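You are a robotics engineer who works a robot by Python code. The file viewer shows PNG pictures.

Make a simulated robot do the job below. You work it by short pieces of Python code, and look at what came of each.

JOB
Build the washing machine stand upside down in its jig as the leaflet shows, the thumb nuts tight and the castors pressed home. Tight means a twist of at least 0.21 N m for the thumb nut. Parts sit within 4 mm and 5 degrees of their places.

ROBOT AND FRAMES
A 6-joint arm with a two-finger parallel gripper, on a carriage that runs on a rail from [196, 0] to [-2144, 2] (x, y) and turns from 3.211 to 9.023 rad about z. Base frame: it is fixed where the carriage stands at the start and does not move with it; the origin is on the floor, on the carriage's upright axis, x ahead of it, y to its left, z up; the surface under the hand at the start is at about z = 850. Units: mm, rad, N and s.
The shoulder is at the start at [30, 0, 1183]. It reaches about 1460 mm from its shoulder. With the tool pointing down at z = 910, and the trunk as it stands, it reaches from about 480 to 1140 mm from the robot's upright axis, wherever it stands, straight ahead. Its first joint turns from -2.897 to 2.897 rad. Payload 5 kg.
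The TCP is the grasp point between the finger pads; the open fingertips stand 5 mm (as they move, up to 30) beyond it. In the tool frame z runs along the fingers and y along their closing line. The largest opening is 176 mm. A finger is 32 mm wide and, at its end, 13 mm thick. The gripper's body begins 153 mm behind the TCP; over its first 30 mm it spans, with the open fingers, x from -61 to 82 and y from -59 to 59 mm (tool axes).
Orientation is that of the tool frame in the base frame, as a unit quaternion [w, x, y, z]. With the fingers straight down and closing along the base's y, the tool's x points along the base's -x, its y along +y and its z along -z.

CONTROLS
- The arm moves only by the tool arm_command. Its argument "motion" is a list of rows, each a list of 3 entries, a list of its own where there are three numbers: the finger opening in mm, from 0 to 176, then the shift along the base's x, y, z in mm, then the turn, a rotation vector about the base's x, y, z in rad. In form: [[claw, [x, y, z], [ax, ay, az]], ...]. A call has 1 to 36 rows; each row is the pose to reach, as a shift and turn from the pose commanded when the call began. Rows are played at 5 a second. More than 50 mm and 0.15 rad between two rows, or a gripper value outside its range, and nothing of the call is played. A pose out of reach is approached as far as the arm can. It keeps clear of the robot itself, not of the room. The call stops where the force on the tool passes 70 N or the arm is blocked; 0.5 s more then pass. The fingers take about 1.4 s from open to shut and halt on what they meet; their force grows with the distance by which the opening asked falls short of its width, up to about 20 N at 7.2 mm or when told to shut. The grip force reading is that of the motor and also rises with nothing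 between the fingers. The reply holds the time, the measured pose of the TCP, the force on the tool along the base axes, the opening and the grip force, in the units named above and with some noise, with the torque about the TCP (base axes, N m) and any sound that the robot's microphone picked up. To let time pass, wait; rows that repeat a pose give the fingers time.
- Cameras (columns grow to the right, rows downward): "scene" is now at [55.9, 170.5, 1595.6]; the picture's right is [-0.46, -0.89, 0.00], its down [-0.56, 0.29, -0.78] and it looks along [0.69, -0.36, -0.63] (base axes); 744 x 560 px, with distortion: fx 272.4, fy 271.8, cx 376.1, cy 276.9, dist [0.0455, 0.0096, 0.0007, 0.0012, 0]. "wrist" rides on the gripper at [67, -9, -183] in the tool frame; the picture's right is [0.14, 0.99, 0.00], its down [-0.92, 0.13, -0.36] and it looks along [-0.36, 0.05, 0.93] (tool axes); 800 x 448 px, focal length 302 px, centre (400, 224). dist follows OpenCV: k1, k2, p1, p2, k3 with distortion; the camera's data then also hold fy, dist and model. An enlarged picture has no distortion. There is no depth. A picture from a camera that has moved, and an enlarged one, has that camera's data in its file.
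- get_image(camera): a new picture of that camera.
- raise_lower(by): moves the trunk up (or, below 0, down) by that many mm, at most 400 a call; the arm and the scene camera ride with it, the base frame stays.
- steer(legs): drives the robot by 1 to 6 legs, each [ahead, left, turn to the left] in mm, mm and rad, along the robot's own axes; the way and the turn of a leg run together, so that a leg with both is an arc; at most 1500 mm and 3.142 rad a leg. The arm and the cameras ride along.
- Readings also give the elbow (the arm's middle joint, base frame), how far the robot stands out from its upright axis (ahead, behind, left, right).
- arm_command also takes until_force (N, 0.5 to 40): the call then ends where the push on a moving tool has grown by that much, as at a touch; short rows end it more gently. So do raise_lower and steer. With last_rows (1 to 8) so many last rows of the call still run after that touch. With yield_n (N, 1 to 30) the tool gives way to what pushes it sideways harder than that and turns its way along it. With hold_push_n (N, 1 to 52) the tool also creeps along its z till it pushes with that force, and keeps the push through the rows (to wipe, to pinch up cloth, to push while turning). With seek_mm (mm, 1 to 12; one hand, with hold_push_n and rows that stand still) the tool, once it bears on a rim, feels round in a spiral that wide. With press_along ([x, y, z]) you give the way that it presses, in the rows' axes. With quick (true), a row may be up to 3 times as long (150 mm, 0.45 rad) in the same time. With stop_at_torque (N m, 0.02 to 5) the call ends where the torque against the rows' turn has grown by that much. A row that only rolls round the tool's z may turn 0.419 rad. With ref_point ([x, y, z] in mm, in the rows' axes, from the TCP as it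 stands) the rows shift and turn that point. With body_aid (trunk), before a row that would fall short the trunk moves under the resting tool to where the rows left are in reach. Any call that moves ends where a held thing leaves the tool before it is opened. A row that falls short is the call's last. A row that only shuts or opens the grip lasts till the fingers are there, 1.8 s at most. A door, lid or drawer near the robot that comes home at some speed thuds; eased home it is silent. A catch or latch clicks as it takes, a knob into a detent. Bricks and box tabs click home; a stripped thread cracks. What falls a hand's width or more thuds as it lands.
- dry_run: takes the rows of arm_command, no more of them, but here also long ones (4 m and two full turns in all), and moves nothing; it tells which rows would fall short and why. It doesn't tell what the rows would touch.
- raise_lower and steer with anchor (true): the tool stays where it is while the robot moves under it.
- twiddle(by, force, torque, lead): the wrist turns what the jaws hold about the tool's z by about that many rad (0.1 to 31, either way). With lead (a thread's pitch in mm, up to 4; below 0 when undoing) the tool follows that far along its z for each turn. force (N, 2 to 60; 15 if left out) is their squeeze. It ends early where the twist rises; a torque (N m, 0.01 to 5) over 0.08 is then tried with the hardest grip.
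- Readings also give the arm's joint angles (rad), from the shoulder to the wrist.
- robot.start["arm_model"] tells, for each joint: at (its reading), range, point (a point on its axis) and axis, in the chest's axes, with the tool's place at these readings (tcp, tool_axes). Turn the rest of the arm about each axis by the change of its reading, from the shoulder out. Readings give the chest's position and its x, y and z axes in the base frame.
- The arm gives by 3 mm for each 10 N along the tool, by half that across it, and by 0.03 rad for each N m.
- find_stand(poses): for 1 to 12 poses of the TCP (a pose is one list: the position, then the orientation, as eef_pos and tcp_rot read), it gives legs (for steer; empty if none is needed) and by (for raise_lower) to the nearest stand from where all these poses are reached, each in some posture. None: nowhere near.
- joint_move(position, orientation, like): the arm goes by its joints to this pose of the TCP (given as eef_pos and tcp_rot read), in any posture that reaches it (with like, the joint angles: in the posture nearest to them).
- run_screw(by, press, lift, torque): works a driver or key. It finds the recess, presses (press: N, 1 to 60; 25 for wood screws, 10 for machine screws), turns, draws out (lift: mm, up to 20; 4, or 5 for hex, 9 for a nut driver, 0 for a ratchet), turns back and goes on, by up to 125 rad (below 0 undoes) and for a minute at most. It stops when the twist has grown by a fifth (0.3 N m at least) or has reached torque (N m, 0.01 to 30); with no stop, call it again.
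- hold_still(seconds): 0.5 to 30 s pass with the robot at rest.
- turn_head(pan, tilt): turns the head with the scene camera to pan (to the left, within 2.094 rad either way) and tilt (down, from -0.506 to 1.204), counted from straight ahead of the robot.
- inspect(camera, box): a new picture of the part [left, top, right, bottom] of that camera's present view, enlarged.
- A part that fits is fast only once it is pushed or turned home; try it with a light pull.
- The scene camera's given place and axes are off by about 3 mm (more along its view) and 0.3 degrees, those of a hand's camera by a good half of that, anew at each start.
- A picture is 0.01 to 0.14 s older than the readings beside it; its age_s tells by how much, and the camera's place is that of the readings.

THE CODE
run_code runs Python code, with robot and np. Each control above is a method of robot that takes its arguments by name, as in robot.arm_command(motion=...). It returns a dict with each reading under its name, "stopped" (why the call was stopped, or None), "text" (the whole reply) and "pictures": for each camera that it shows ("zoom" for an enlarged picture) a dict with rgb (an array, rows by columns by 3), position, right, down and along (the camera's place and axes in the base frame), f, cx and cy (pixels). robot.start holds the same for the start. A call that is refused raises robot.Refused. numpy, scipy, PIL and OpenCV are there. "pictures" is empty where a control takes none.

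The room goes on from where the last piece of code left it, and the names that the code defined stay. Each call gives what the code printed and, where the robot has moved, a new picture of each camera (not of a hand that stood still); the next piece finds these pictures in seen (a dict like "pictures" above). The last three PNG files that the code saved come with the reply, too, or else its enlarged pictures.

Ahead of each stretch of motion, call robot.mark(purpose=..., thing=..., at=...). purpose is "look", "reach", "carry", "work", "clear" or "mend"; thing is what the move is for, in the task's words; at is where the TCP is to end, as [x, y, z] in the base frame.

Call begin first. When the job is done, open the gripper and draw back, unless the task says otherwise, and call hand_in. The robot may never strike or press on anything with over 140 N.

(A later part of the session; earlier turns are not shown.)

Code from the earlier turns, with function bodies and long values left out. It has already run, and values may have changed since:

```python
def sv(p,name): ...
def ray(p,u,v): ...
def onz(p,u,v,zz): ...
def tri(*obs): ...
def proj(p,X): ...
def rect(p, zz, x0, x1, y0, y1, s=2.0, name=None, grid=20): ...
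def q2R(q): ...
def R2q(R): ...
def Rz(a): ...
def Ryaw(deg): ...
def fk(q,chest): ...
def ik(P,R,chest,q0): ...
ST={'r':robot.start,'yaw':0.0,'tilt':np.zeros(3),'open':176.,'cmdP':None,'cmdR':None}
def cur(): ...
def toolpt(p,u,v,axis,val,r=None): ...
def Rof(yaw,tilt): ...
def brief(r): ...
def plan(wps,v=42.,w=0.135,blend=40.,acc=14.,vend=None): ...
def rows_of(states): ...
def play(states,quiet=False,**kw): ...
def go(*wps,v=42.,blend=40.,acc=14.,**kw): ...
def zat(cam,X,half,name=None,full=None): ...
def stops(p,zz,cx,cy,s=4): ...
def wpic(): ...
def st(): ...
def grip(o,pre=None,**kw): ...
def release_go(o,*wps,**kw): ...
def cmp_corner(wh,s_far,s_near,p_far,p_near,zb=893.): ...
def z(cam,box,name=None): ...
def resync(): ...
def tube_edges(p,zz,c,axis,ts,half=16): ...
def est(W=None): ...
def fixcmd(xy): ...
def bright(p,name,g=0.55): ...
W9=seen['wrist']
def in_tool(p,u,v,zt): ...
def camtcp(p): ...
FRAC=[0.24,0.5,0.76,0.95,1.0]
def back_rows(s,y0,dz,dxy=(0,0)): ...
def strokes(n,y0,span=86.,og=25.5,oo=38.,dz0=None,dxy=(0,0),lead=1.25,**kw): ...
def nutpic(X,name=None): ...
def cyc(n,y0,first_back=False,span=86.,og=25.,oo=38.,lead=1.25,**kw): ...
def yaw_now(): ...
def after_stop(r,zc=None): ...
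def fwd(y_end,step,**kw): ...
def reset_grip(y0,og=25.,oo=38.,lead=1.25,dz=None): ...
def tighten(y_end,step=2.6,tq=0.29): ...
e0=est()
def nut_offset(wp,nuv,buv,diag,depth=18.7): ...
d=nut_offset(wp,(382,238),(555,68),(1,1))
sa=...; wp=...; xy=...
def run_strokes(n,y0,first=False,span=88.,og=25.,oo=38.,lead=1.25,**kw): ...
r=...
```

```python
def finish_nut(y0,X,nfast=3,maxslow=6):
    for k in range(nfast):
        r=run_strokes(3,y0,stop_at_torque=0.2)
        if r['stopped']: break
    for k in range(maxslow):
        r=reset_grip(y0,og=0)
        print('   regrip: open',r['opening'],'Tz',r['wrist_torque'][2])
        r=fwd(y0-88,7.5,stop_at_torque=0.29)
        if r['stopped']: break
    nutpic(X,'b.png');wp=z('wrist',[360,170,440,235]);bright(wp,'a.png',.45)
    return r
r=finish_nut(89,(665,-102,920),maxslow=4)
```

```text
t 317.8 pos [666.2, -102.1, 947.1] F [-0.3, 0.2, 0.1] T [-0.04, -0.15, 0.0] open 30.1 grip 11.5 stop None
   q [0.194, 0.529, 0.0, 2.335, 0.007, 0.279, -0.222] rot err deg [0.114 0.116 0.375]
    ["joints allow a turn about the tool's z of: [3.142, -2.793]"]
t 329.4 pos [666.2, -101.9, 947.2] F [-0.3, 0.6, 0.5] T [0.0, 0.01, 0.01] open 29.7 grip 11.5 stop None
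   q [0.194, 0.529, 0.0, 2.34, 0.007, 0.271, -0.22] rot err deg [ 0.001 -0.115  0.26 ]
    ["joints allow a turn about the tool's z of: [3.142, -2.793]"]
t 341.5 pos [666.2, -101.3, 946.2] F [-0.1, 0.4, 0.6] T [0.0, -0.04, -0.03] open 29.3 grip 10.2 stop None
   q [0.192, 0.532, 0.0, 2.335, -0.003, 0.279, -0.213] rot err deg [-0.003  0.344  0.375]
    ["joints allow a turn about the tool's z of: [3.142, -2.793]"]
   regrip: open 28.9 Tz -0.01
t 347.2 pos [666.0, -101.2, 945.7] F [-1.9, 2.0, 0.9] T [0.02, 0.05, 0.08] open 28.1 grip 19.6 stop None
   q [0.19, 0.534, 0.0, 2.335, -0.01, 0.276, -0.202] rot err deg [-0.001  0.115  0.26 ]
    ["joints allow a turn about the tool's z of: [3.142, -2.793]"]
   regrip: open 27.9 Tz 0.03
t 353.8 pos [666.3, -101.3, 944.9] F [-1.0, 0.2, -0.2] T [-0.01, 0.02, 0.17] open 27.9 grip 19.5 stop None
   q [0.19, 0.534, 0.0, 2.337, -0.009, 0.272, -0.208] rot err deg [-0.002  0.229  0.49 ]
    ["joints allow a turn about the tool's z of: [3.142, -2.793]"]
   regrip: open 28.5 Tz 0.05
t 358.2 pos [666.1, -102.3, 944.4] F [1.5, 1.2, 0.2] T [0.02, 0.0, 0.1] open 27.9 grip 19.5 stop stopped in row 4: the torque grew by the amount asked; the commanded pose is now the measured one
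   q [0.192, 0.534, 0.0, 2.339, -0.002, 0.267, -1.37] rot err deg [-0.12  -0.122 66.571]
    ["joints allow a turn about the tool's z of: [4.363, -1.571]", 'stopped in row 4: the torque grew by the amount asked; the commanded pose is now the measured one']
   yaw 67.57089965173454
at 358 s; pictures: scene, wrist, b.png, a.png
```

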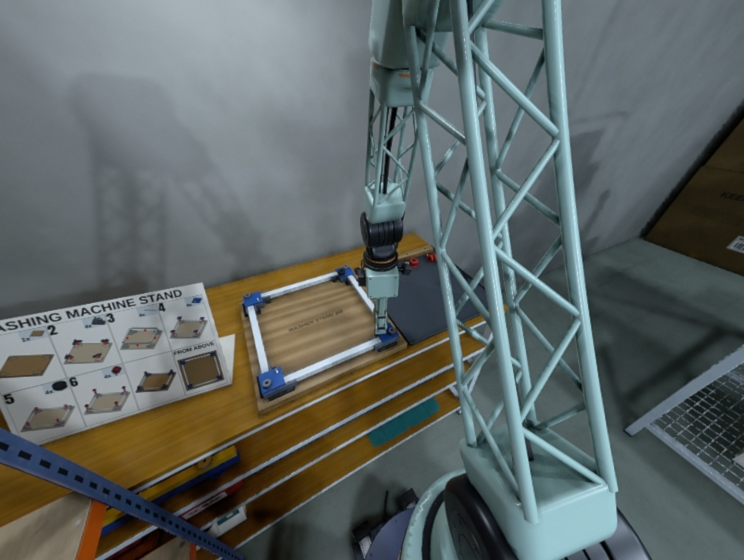

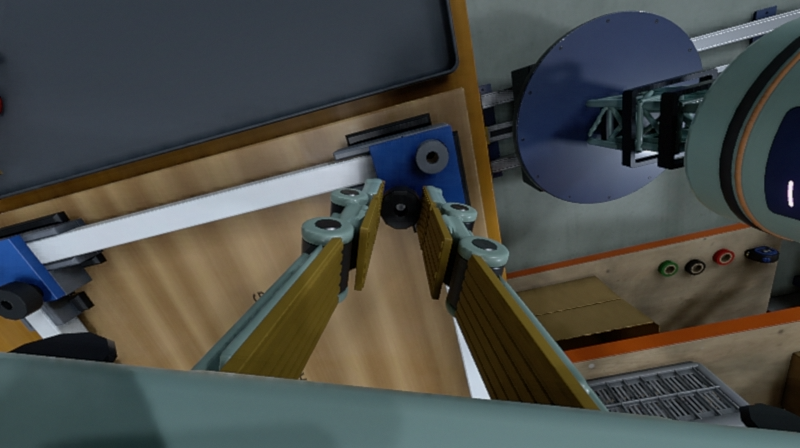

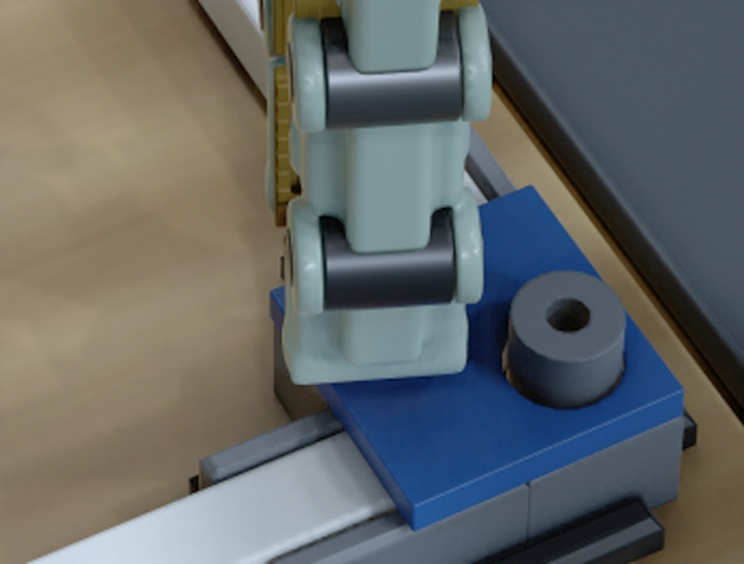

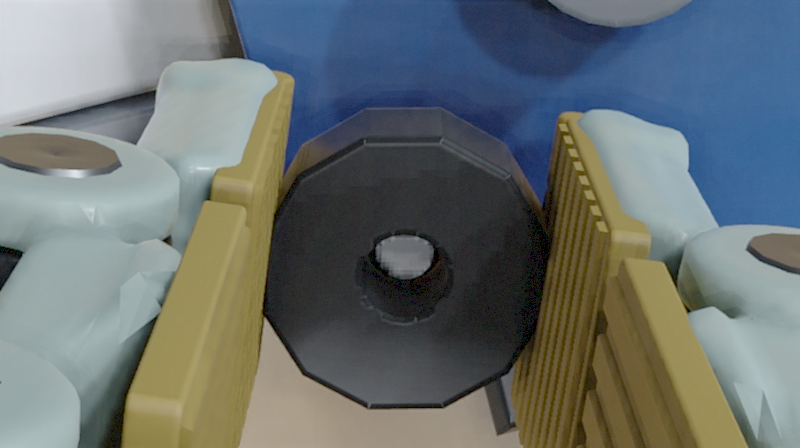

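```python
robot.mark(purpose='reach',thing='thumb nut 3',at=[790.5,-473.5,892])
ST['cmdP']=est();ST['cmdR']=cur()[1]
r=release_go(42,dict(d=(0,0,26),b=12,v=20),dict(p=(791,-473.5,955),yaw=15,b=25),dict(p=(791,-473.5,894),v=14))
wp=z('wrist',[330,150,480,260]);bright(wp,'a.png');e=est();print(e)
nutpic((665,-102,920),'c.png');
```

```text
t 362.1 pos [791.1, -474.0, 893.8] F [-0.6, -0.3, 0.2] T [-0.04, -0.07, 0.05] open 41.9 grip 0.1 stop None
   q [0.628, 0.824, 0.0, 1.726, 0.003, 0.592, -0.888] rot err deg [ 0.015 -0.114 -0.068]
    ["joints allow a turn about the tool's z of: [3.84, -2.094]"]
[ 791.541 -473.246  893.515]
at 362 s; pictures: scene, wrist, a.png, c.png
```

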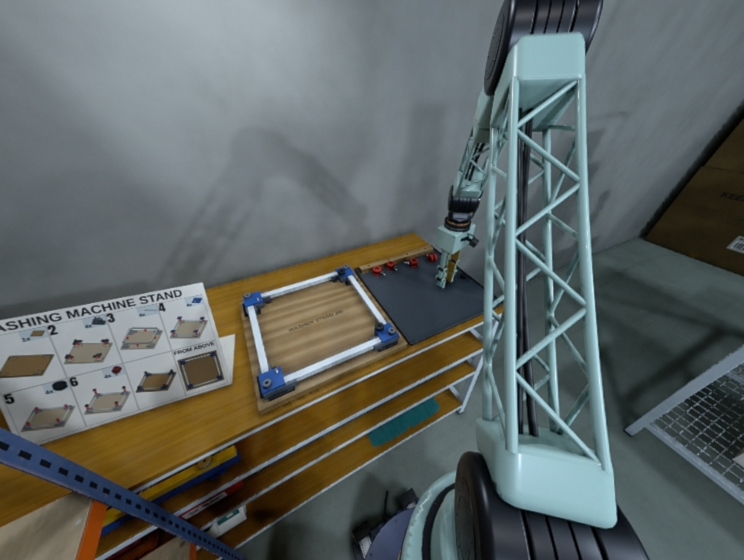

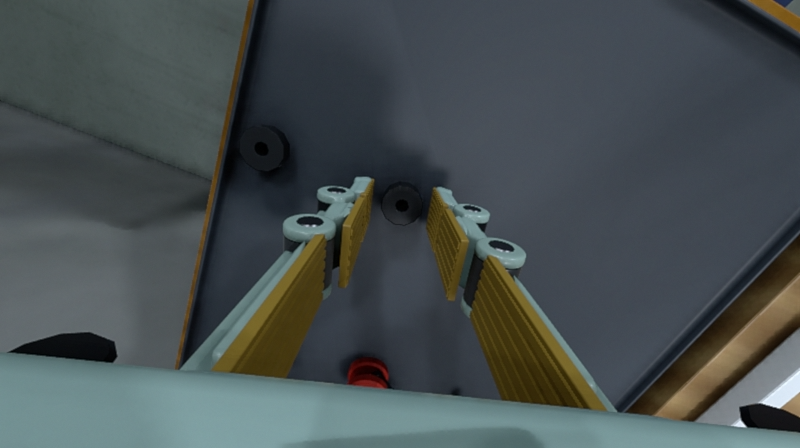

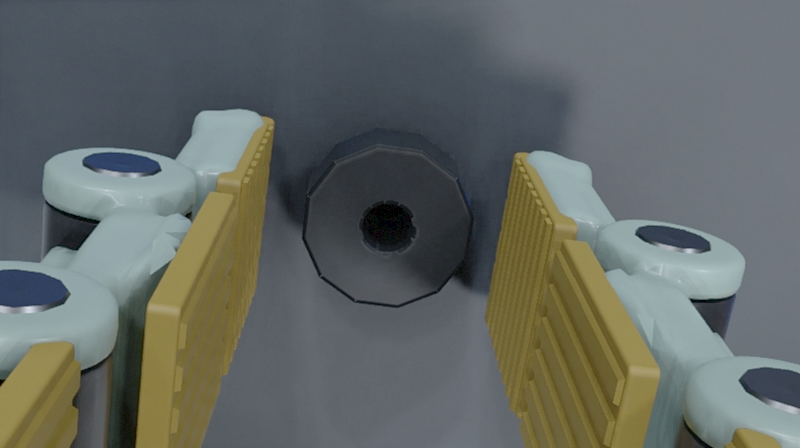

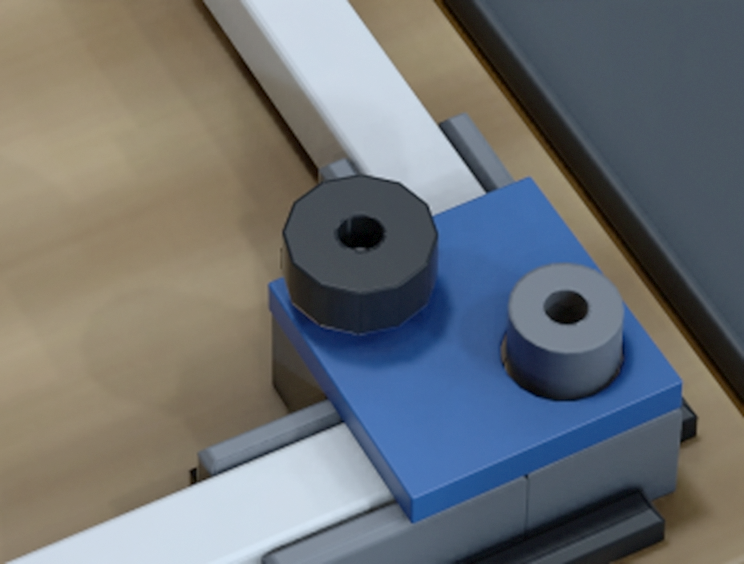

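```python
def pick_nut(uv,zg=892.2):
    e=est();t=in_tool(wp,*uv,e[2]-873.6)-np.array([0.5,0.9,0]);t[2]=0
    d=cur()[1]@t;d[2]=zg-e[2];print('corr',d)
    r=grip(0,pre=[dict(d=d,o=36)]);print(est());return r
r=pick_nut((388,226))
if 25<r['opening']<31:
    robot.mark(purpose='carry',thing='thumb nut 3',at=[667,220.5,950])
    r=go(dict(d=(0,0,12),b=3,v=5),dict(d=(0,0,76),b=25,v=22),dict(p=(667.3,220.5,982),yaw=-1,b=14),dict(p=(667.3,220.5,962),v=10),acc=8)
    wp=z('wrist',[330,140,480,250]);bright(wp,'a.png');sa=nutpic((667,220,920),'b.png');e=est();print(e)
```

```text
corr [-2.316 -0.16  -1.315]
t 362.7 pos [788.7, -473.0, 892.7] F [-0.5, -0.1, 0.6] T [0.03, 0.01, 0.0] open 28.6 grip 19.8 stop None
   q [0.63, 0.822, 0.0, 1.733, 0.002, 0.585, -0.892] rot err deg [ 0.015 -0.114 -0.068]
    ["joints allow a turn about the tool's z of: [3.84, -2.094]"]
[ 789.091 -473.196  892.065]
t 368.4 pos [666.9, 220.4, 960.9] F [-0.7, -0.4, -0.2] T [0.03, -0.07, -0.01] open 28.6 grip 20.1 stop None
   q [-0.391, 0.531, 0.0, 2.26, 0.012, 0.351, 0.401] rot err deg [ 0.23   0.113 -0.26 ]
    ["joints allow a turn about the tool's z of: [2.618, -3.316]"]
[666.162 219.58  961.15 ]
at 368 s; pictures: scene, wrist, a.png, b.png
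```

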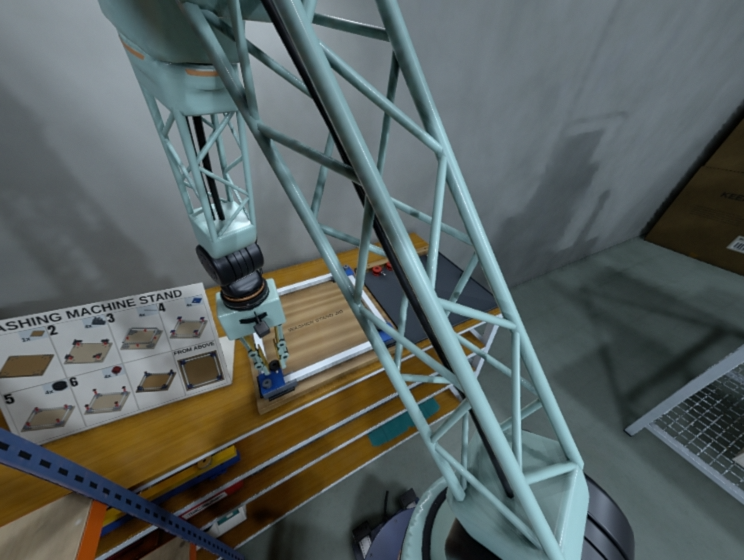

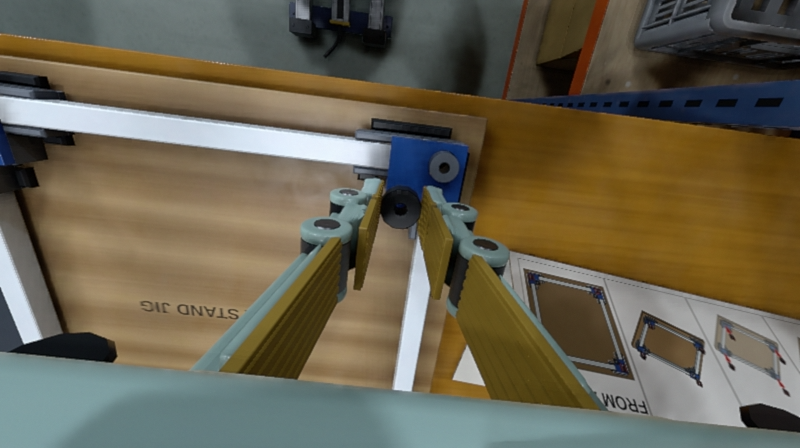

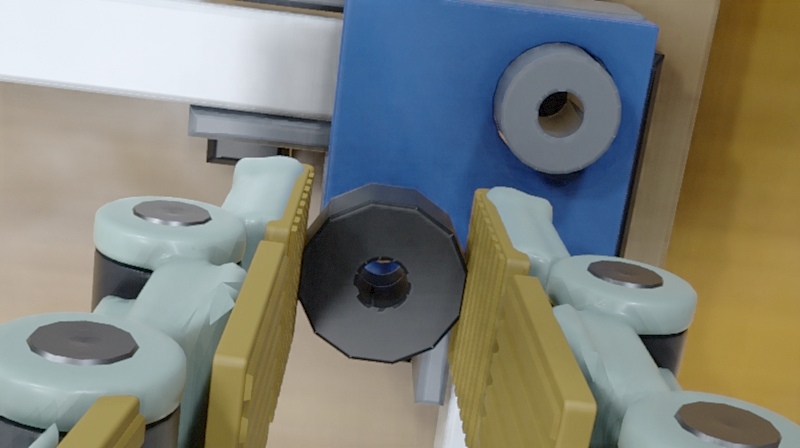

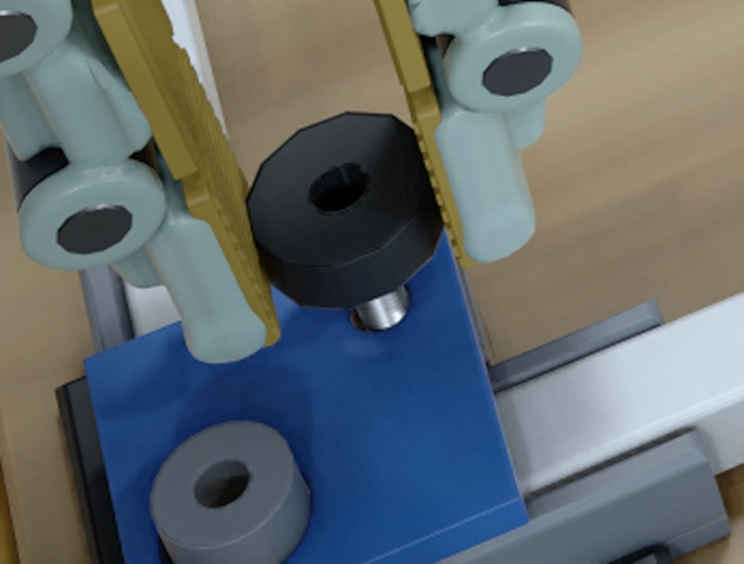

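```python
d=nut_offset(wp,(382,283),(561,114),(1,-1))
print('scene',onz(sa,339,188,e[2]-18.5),onz(sa,383,309,908.3),onz(sa,222,484,920.3))
if np.linalg.norm(d)<3:
    xy=ST['cmdP'][:2]+d
    r=go(dict(p=(*xy,960),b=1,v=2),dict(p=(*xy,944)),v=2.5,until_force=4)
    e=est();print(e);sN0=nutpic((667,220,920),'c.png')
    if r['stopped'] and 948.5<e[2]<952.5:
        fixcmd(xy);NXY=xy.copy()
        robot.mark(purpose='work',thing='thumb nut 3',at=[667,220.5,945])
        r=run_strokes(3,-1,first=True,stop_at_torque=0.2)
        sN1=nutpic((667,220,920),'a.png')
        if not r['stopped']:
            r=run_strokes(3,-1,stop_at_torque=0.2)
            sN2=nutpic((667,220,920),'b.png');print(est())
```

```text
nut [665.568 219.83  942.802] boss [636.927 249.482 920.652] stud [665.727 220.682] shift [0.159 0.852]
scene [671.397 218.662 942.65 ] [670.884 219.353 908.3  ] [642.089 248.102 920.3  ]
t 369.9 pos [666.5, 220.5, 957.1] F [0.1, -0.4, 1.4] T [-0.02, -0.01, -0.01] open 28.6 grip 19.6 stop stopped in row 5: the force on the tool changed by as much as was asked; the commanded pose now lies on the row's line, as far along as the tool got
   q [-0.393, 0.539, 0.0, 2.258, 0.01, 0.342, 0.407] rot err deg [ 0.23   0.113 -0.26 ]
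    ["joints allow a turn about the tool's z of: [2.618, -3.316]", "stopped in row 5: the force on the tool changed by as much as was asked; the commanded pose now lies on the row's line, as far along as the tool got"]
[667.512 220.83  956.9  ]
at 370 s; pictures: scene, wrist, c.png
```

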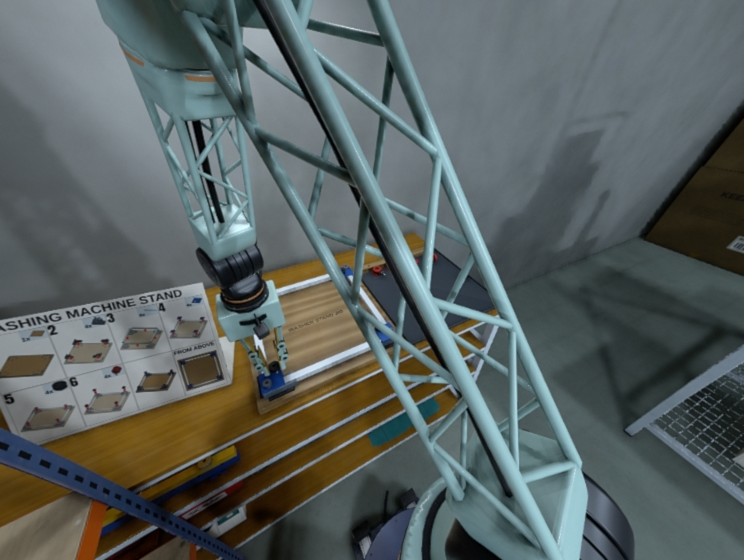

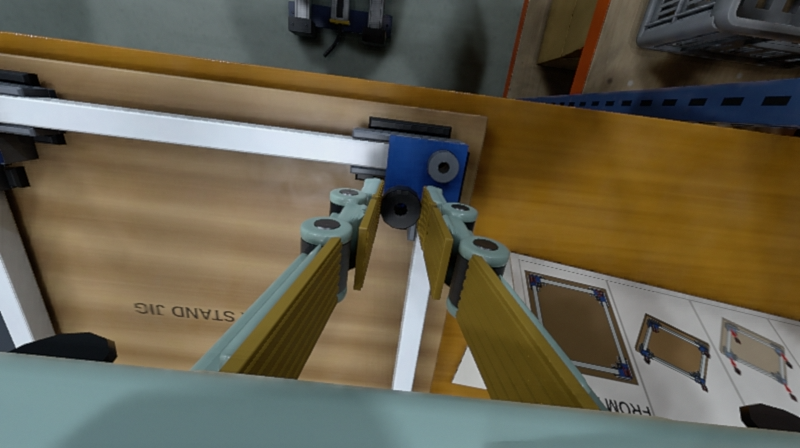

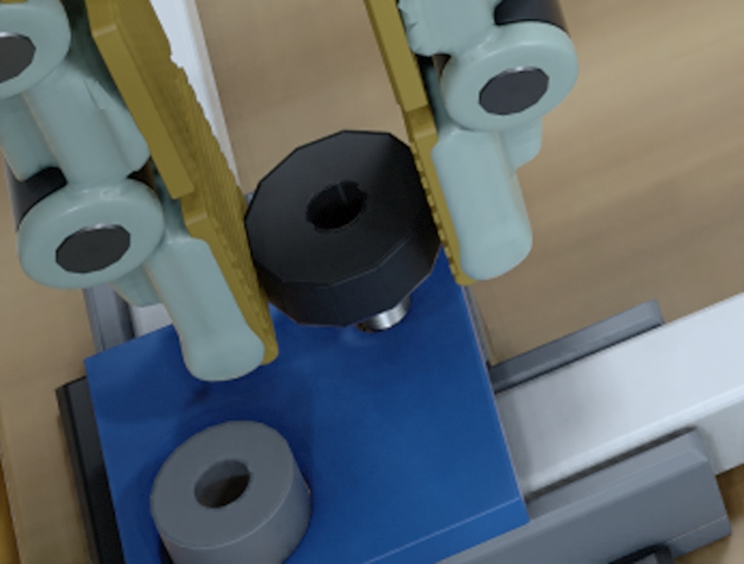

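```python
wp=z('wrist',[330,140,480,250]);bright(wp,'a.png');w2=z('wrist',[370,185,430,230]);bright(w2,'b.png',.4)
print('scene',onz(sN0,336,206,e[2]-18.5),onz(sN0,383,309,908.3),onz(sN0,222,484,920.3))
```

```text
scene [671.422 220.166 938.4  ] [670.83  219.415 908.3  ] [642.045 248.151 920.3  ]
at 370 s; pictures: a.png, b.png
```

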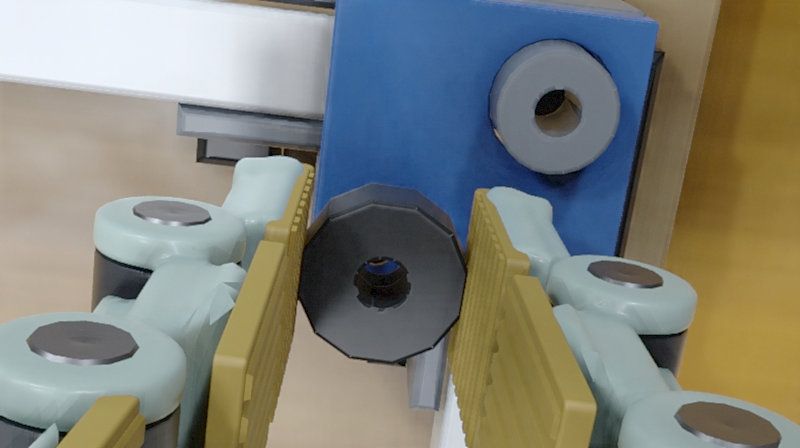

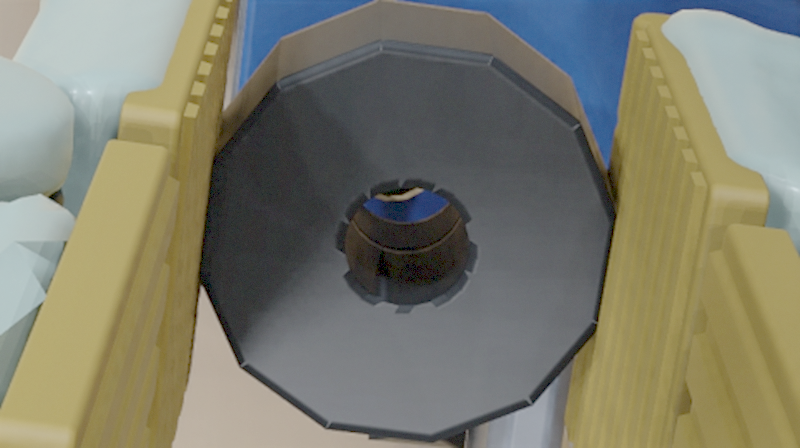

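```python
fixcmd(xy);xy=xy+np.array([-0.8,-0.8])
robot.mark(purpose='carry',thing='thumb nut 3',at=[666.5,220.5,950])
r=go(dict(p=(*xy,ST['cmdP'][2]+0.6),b=0.3,v=1.0),dict(p=(*xy,944)),v=2.2,until_force=4)
e=est();print(e);sN0=nutpic((667,220,920),'c.png')
if r['stopped'] and 948.5<e[2]<952.5:
    fixcmd(xy);NXY=xy.copy()
    robot.mark(purpose='work',thing='thumb nut 3',at=[667,220.5,945])
    r=run_strokes(3,-1,first=True,stop_at_torque=0.2)
    sN1=nutpic((667,220,920),'a.png')
    if not r['stopped']:
        r=run_strokes(3,-1,stop_at_torque=0.2)
        sN2=nutpic((667,220,920),'b.png');print(est())
```

```text
t 371.5 pos [667.1, 220.7, 950.0] F [0.2, -0.1, -0.4] T [0.02, 0.03, 0.02] open 28.6 grip 19.5 stop stopped in row 6: the force on the tool changed by as much as was asked; the commanded pose now lies on the row's line, as far along as the tool got
   q [-0.393, 0.548, 0.0, 2.264, 0.012, 0.328, 0.403] rot err deg [ 0.23   0.113 -0.146]
    ["joints allow a turn about the tool's z of: [2.618, -3.316]", "stopped in row 6: the force on the tool changed by as much as was asked; the commanded pose now lies on the row's line, as far along as the tool got"]
[666.604 220.297 950.   ]
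t 380.2 pos [666.2, 221.9, 949.7] F [0.2, -0.3, 0.2] T [0.02, -0.02, 0.02] open 29.3 grip 9.6 stop None
   q [-0.396, 0.548, 0.0, 2.265, -0.005, 0.323, 1.953] rot err deg [ 0.003 -0.324  0.135]
    ["joints allow a turn about the tool's z of: [1.047, -4.887]"]
t 391.5 pos [667.7, 220.8, 948.1] F [-0.6, 2.0, 1.2] T [0.09, 0.04, 0.04] open 30.0 grip 11.4 stop None
   q [-0.394, 0.552, 0.0, 2.265, 0.0, 0.323, 1.95] rot err deg [ 0.163 -0.161 -0.028]
    ["joints allow a turn about the tool's z of: [1.047, -4.887]"]
[667.225 221.092 948.02 ]
at 392 s; pictures: scene, wrist, c.png, a.png, b.png
```

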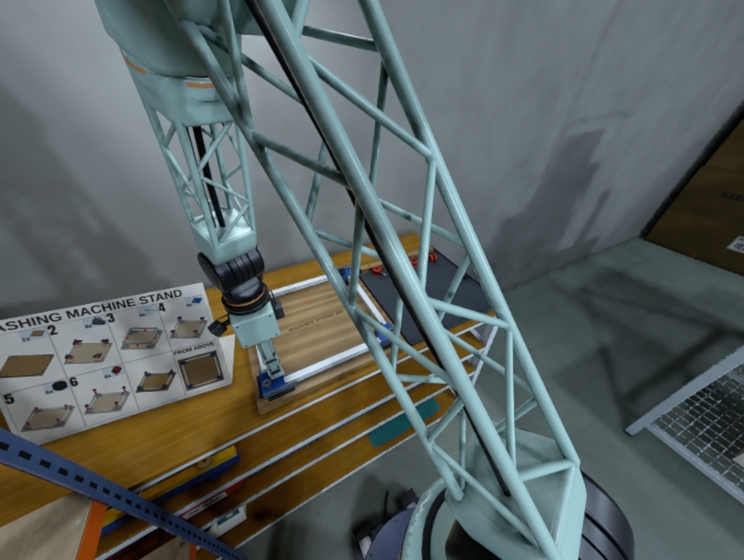

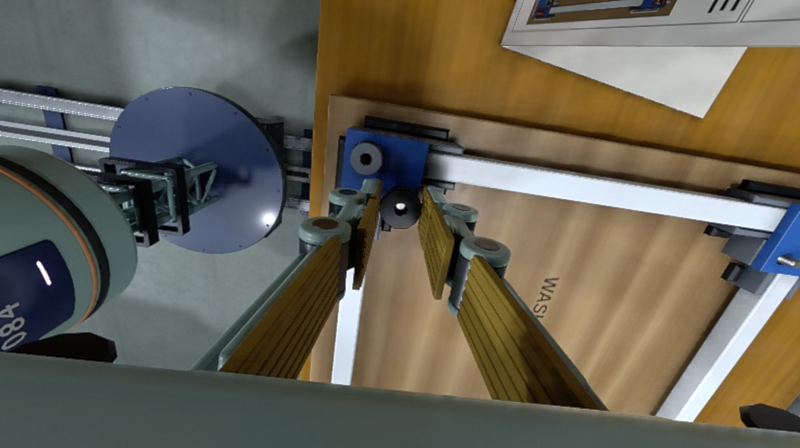

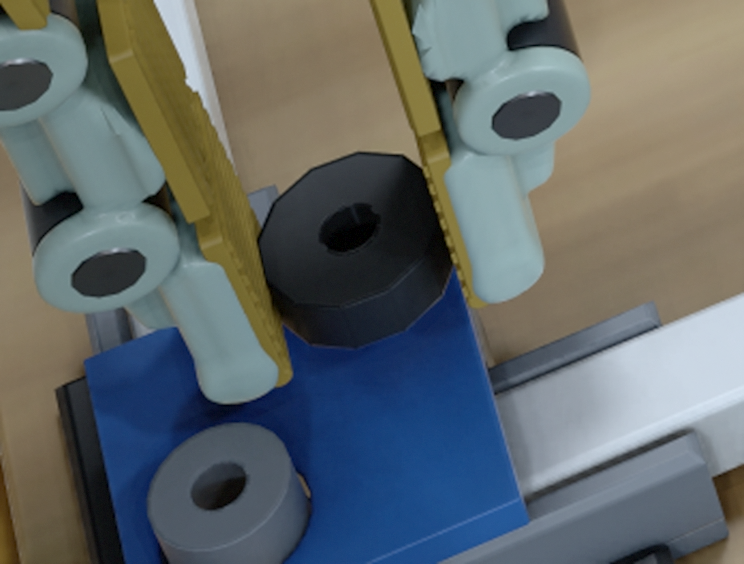

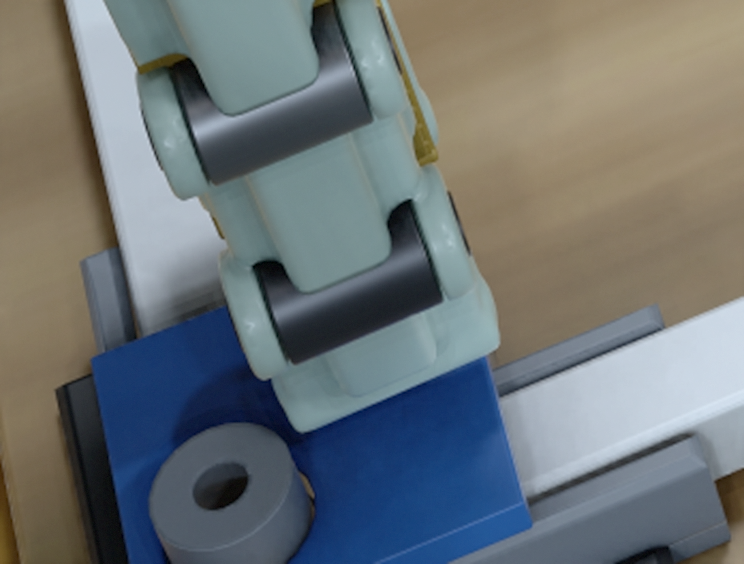

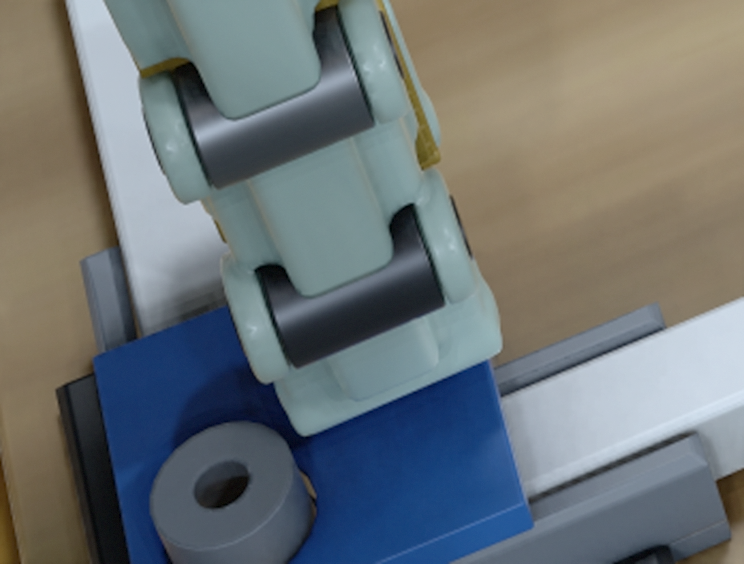

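```python
r=finish_nut(-1,(667,220,920),maxslow=4)
```

```text
t 403.1 pos [666.9, 220.6, 947.5] F [-0.1, -0.9, 0.4] T [-0.06, -0.06, 0.02] open 30.0 grip 12.2 stop None
   q [-0.394, 0.553, 0.0, 2.264, -0.002, 0.326, 1.953] rot err deg [ 0.08   0.082 -0.19 ]
    ["joints allow a turn about the tool's z of: [1.047, -4.887]"]
t 414.2 pos [665.9, 220.8, 945.4] F [0.3, -0.3, 0.0] T [0.0, -0.01, 0.03] open 30.0 grip 11.8 stop None
   q [-0.394, 0.553, 0.0, 2.264, 0.005, 0.323, 1.948] rot err deg [ 0.162  0.001 -0.19 ]
    ["joints allow a turn about the tool's z of: [1.047, -4.887]"]
t 425.3 pos [666.0, 222.0, 945.1] F [-0.1, 0.1, -0.8] T [-0.04, 0.02, -0.05] open 29.2 grip 9.9 stop None
   q [-0.394, 0.557, 0.0, 2.264, 0.002, 0.321, 1.948] rot err deg [ 0.08   0.082 -0.028]
    ["joints allow a turn about the tool's z of: [1.047, -4.887]"]
   regrip: open 28.9 Tz 0.02
t 430.6 pos [665.7, 221.5, 944.9] F [0.0, 1.6, -0.6] T [-0.04, 0.02, 0.09] open 27.9 grip 19.6 stop None
   q [-0.394, 0.555, 0.0, 2.267, 0.0, 0.316, 1.951] rot err deg [ 0.163 -0.161 -0.028]
    ["joints allow a turn about the tool's z of: [1.047, -4.887]"]
   regrip: open 27.9 Tz 0.03
t 437.5 pos [665.2, 221.0, 946.1] F [-0.3, 0.9, -0.1] T [-0.01, 0.04, 0.26] open 27.9 grip 19.6 stop None
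   q [-0.394, 0.557, 0.0, 2.265, 0.002, 0.318, 1.939] rot err deg [ 0.163 -0.161  0.459]
    ["joints allow a turn about the tool's z of: [1.047, -4.887]"]
   regrip: open 28.5 Tz 0.07
t 442.0 pos [665.2, 220.6, 946.0] F [-0.4, 0.2, -0.7] T [0.01, -0.05, 0.07] open 27.9 grip 20.1 stop stopped in row 4: the torque grew by the amount asked; the commanded pose is now the measured one
   q [-0.393, 0.557, 0.0, 2.265, 0.01, 0.318, 0.812] rot err deg [ 0.259 -0.254 64.514]
    ["joints allow a turn about the tool's z of: [2.094, -3.84]", 'stopped in row 4: the torque grew by the amount asked; the commanded pose is now the measured one']
   yaw -24.48550530947419
at 442 s; pictures: scene, wrist, b.png, a.png
```

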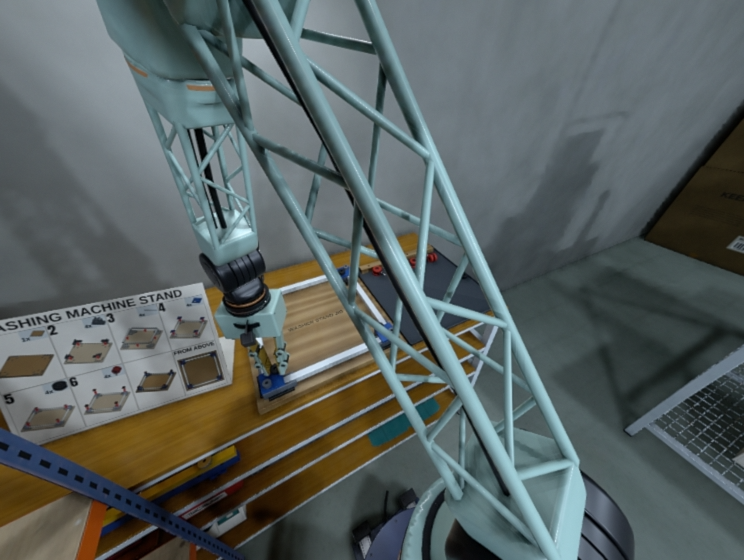

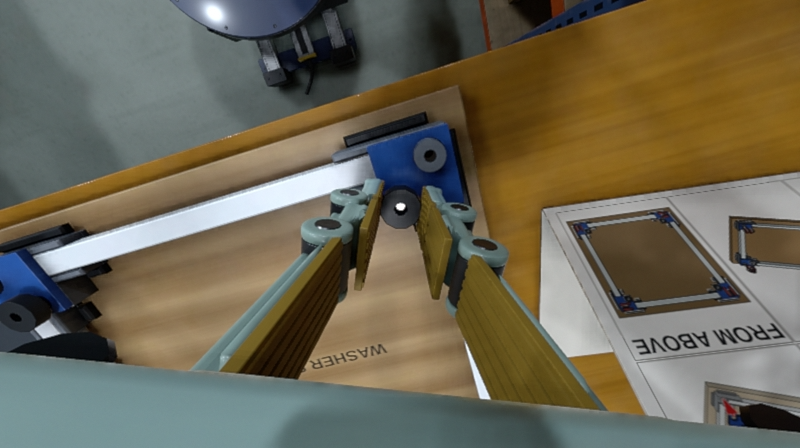

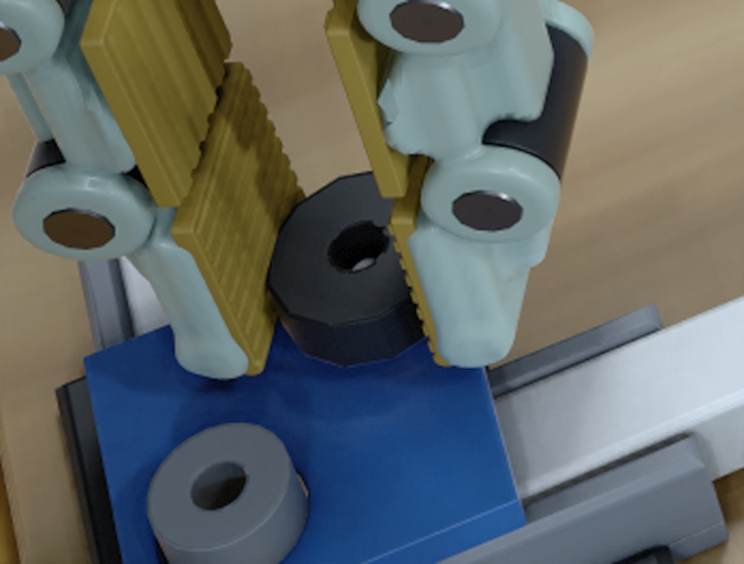

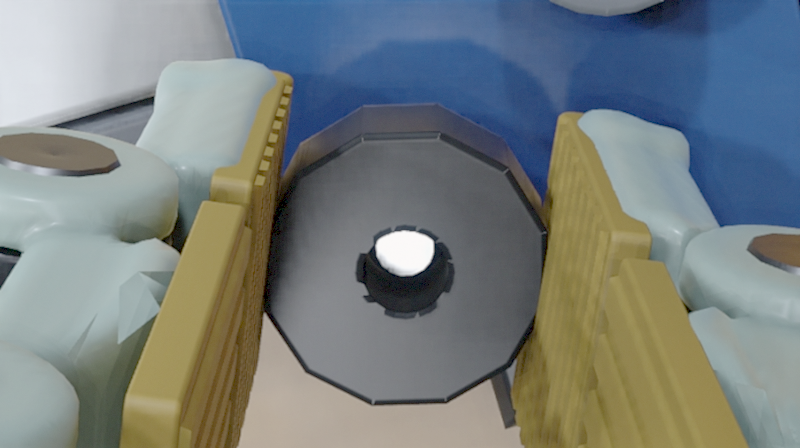

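```python
print('nut4',onz(W9,435,281,873.6),'rim',onz(W9,400,299,866),onz(W9,470,307,866),onz(W9,400,296,856))
robot.mark(purpose='reach',thing='thumb nut 4',at=[790,-573,892])
ST['cmdP']=est();ST['cmdR']=cur()[1]
r=release_go(42,dict(d=(0,0,28),b=12,v=20),dict(p=(790,-572.5,965),yaw=90,b=28),dict(p=(790,-572.5,900),v=14))
wp=z('wrist',[330,150,480,260]);bright(wp,'a.png');e=est();print(e)
nutpic((667,220,920),'c.png');
```

```text
nut4 [ 788.854 -571.684  873.6  ] rim [ 766.172 -596.635  866.   ] [ 823.   -595.88  866.  ] [ 766.778 -600.692  856.   ]
t 447.8 pos [789.1, -573.1, 900.8] F [0.3, 0.5, -0.6] T [0.02, 0.01, -0.01] open 42.5 grip 0.1 stop None
   q [0.724, 0.878, 0.0, 1.562, 0.007, 0.7, -2.3] rot err deg [ 0.081 -0.243  0.162]
    ["joints allow a turn about the tool's z of: [5.236, -0.698]"]
[ 789.693 -572.433  900.329]
at 448 s; pictures: scene, wrist, a.png, c.png
```

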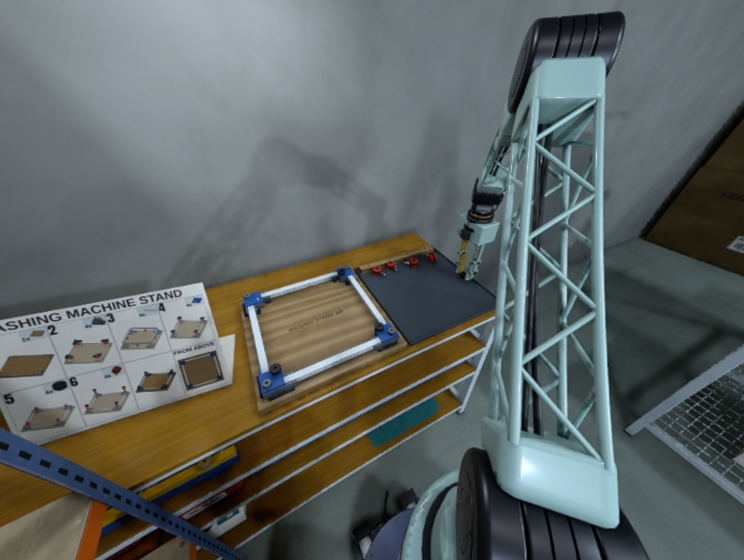

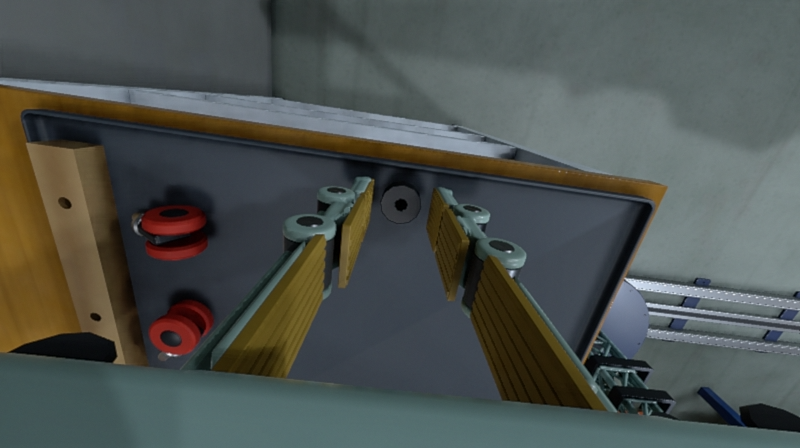

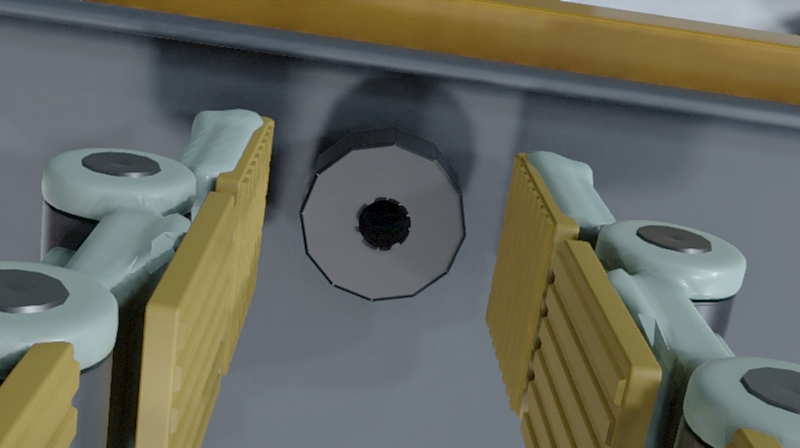

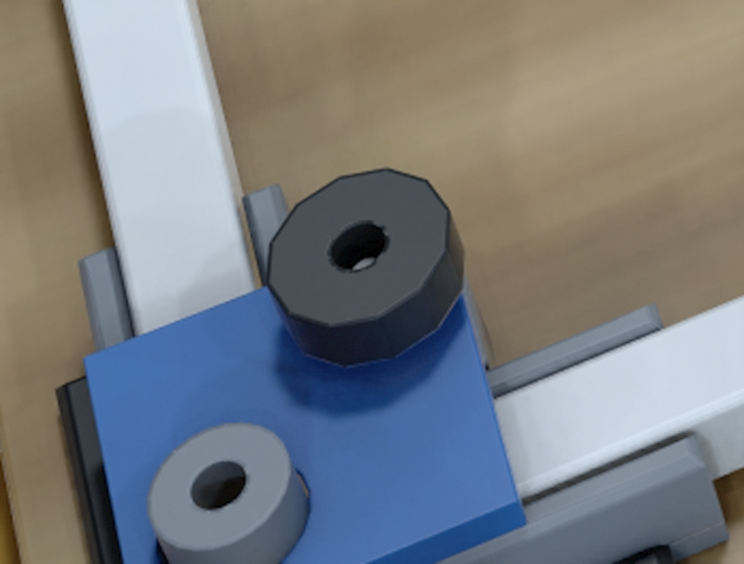

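```python
wK4e=z('wrist',[110,190,240,275],'k1.png');wK3e=z('wrist',[120,290,250,375])
r=pick_nut((383,222))
if 25<r['opening']<31:
    robot.mark(purpose='carry',thing='thumb nut 4',at=[989,220.5,950])
    r=go(dict(d=(0,0,12),b=3,v=5),dict(d=(0,0,76),b=25,v=22),dict(p=(985,160,984),yaw=89,b=30),dict(p=(989,220,980),b=12),dict(p=(989,220,962),v=10),acc=8)
    wp=z('wrist',[330,150,480,280]);bright(wp,'a.png');sa=nutpic((989,220,920),'b.png');e=est();print(e)
```

```text
corr [ 0.202 -0.741 -8.129]
t 448.8 pos [789.7, -572.4, 890.3] F [-0.1, 0.5, 0.1] T [0.02, -0.01, -0.01] open 30.1 grip 19.8 stop None
   q [0.724, 0.888, 0.0, 1.56, 0.007, 0.691, -2.3] rot err deg [ 0.081 -0.243  0.162]
    ["joints allow a turn about the tool's z of: [5.236, -0.698]"]
[ 790.293 -572.383  890.879]
t 455.0 pos [990.2, 219.2, 962.2] F [0.5, 0.5, 0.1] T [0.02, 0.02, 0.0] open 30.1 grip 19.4 stop None
   q [-0.25, 0.827, 0.0, 1.513, 0.005, 0.799, -1.306] rot err deg [ 0.242 -0.083 -0.135]
    ["joints allow a turn about the tool's z of: [4.189, -1.571]"]
[990.397 219.769 961.837]
at 455 s; pictures: scene, wrist, k1.png, a.png, b.png
```

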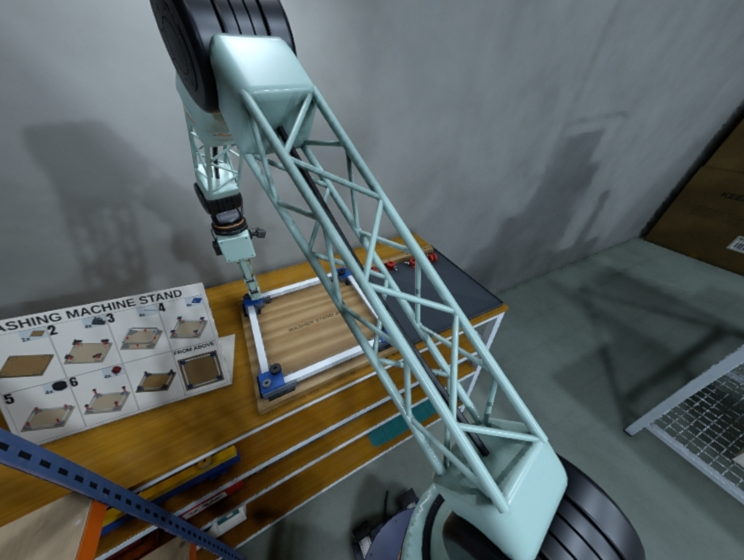

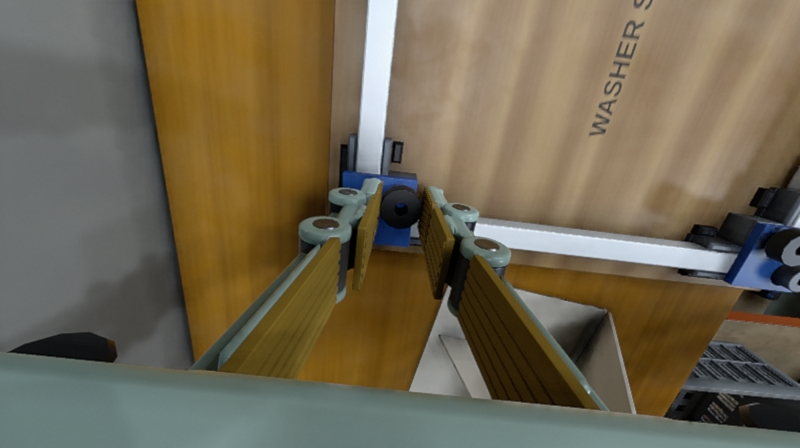

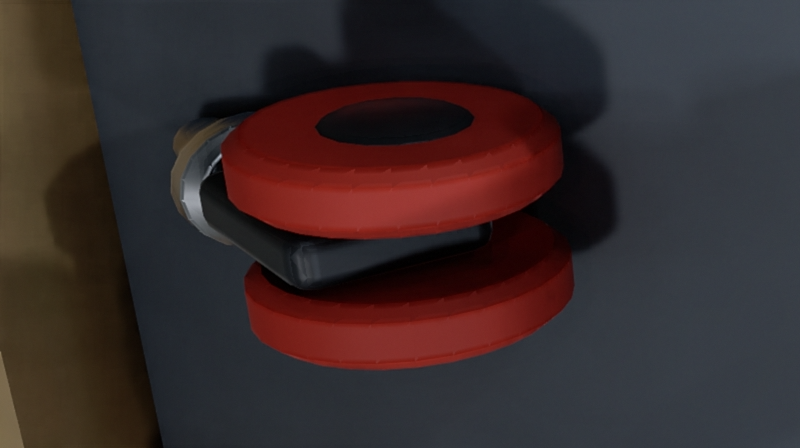

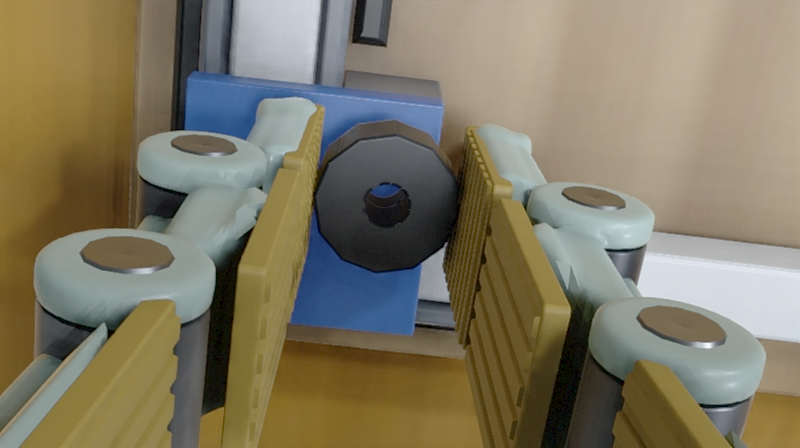

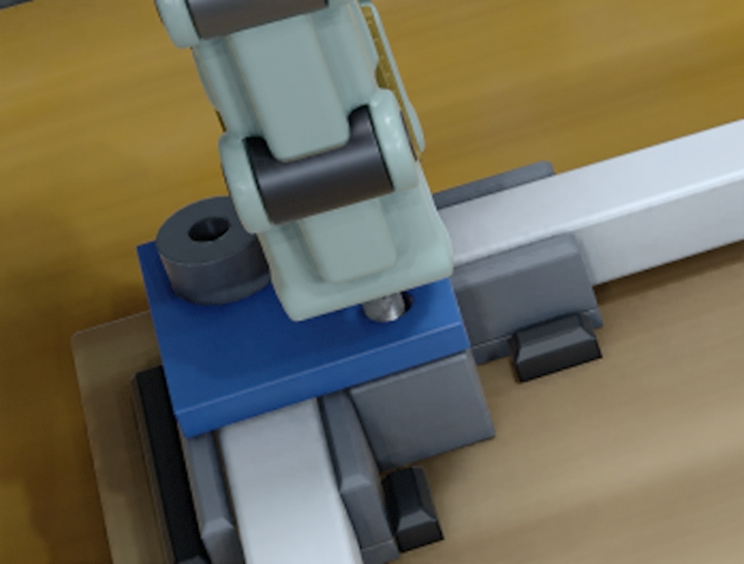

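```python
zc=camtcp(wp)[2]
c=[onz(wp,*uv,908.3+zc-e[2]) for uv in [(187,80),(444,106),(413,333)]];print(np.array(c),np.linalg.norm(c[0]-c[1]),np.linalg.norm(c[2]-c[1]))
n=onz(wp,387,205,zc-17.4);print('nut',n)
print('hole',c[1][:2]+[13.2,13.2])
print('scene stud-hole',onz(sa,384,308,908.3)-onz(sa,389,306,908.3))
print('channel walls',onz(wp,199,70,900.3),onz(wp,345,84,900.3),'block',onz(wp,441,95,900.3))
w2=z('wrist',[370,185,430,230]);bright(w2,'b.png',.4)
```

```text
[[1036.703  207.533  907.945]
 [ 977.426  206.471  907.945]
 [ 976.958  264.946  907.945]] 59.286604501048664 58.47738822931715
nut [989.168 219.832 944.083]
hole [990.626 219.671]
scene stud-hole [-0.152  1.072  0.   ]
channel walls [1035.27   206.601  900.3  ] [1000.772  205.785  900.3  ] block [977.843 205.673 900.3  ]
at 455 s; pictures: b.png
```

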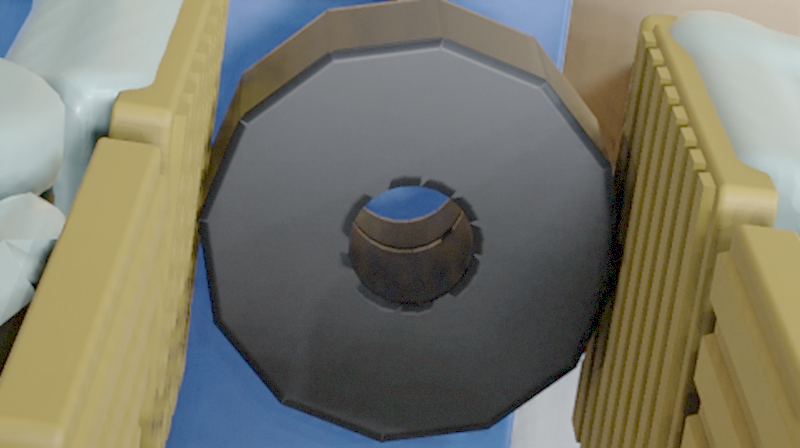

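```python
xy=ST['cmdP'][:2]+[0.6,0.8]
r=go(dict(p=(*xy,960),b=1,v=2),dict(p=(*xy,943)),v=2.5,until_force=4)
e=est();print(e);sN0=nutpic((989,220,920),'c.png');w2=z('wrist',[370,185,430,230]);bright(w2,'b.png',.4)
if r['stopped'] and 947<e[2]<951.5:
    fixcmd(xy);NXY=xy.copy()
    robot.mark(purpose='work',thing='thumb nut 4',at=[989.5,220.5,944])
    r=run_strokes(3,89,first=True,stop_at_torque=0.2)
    sN1=nutpic((989,220,920),'a.png')
    if not r['stopped']:
        r=run_strokes(3,89,stop_at_torque=0.2)
        sN2=nutpic((989,220,920),'b.png');print(est())
```

```text
t 456.4 pos [989.6, 221.5, 955.5] F [-0.8, 0.5, 0.9] T [0.02, 0.03, -0.03] open 30.1 grip 19.9 stop stopped in row 5: the force on the tool changed by as much as was asked; the commanded pose now lies on the row's line, as far along as the tool got
   q [-0.251, 0.834, 0.0, 1.511, 0.003, 0.792, -1.302] rot err deg [ 0.242 -0.083  0.028]
    ["joints allow a turn about the tool's z of: [4.189, -1.571]", "stopped in row 5: the force on the tool changed by as much as was asked; the commanded pose now lies on the row's line, as far along as the tool got"]
[989.802 221.758 955.487]
at 456 s; pictures: scene, wrist, c.png, b.png
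```

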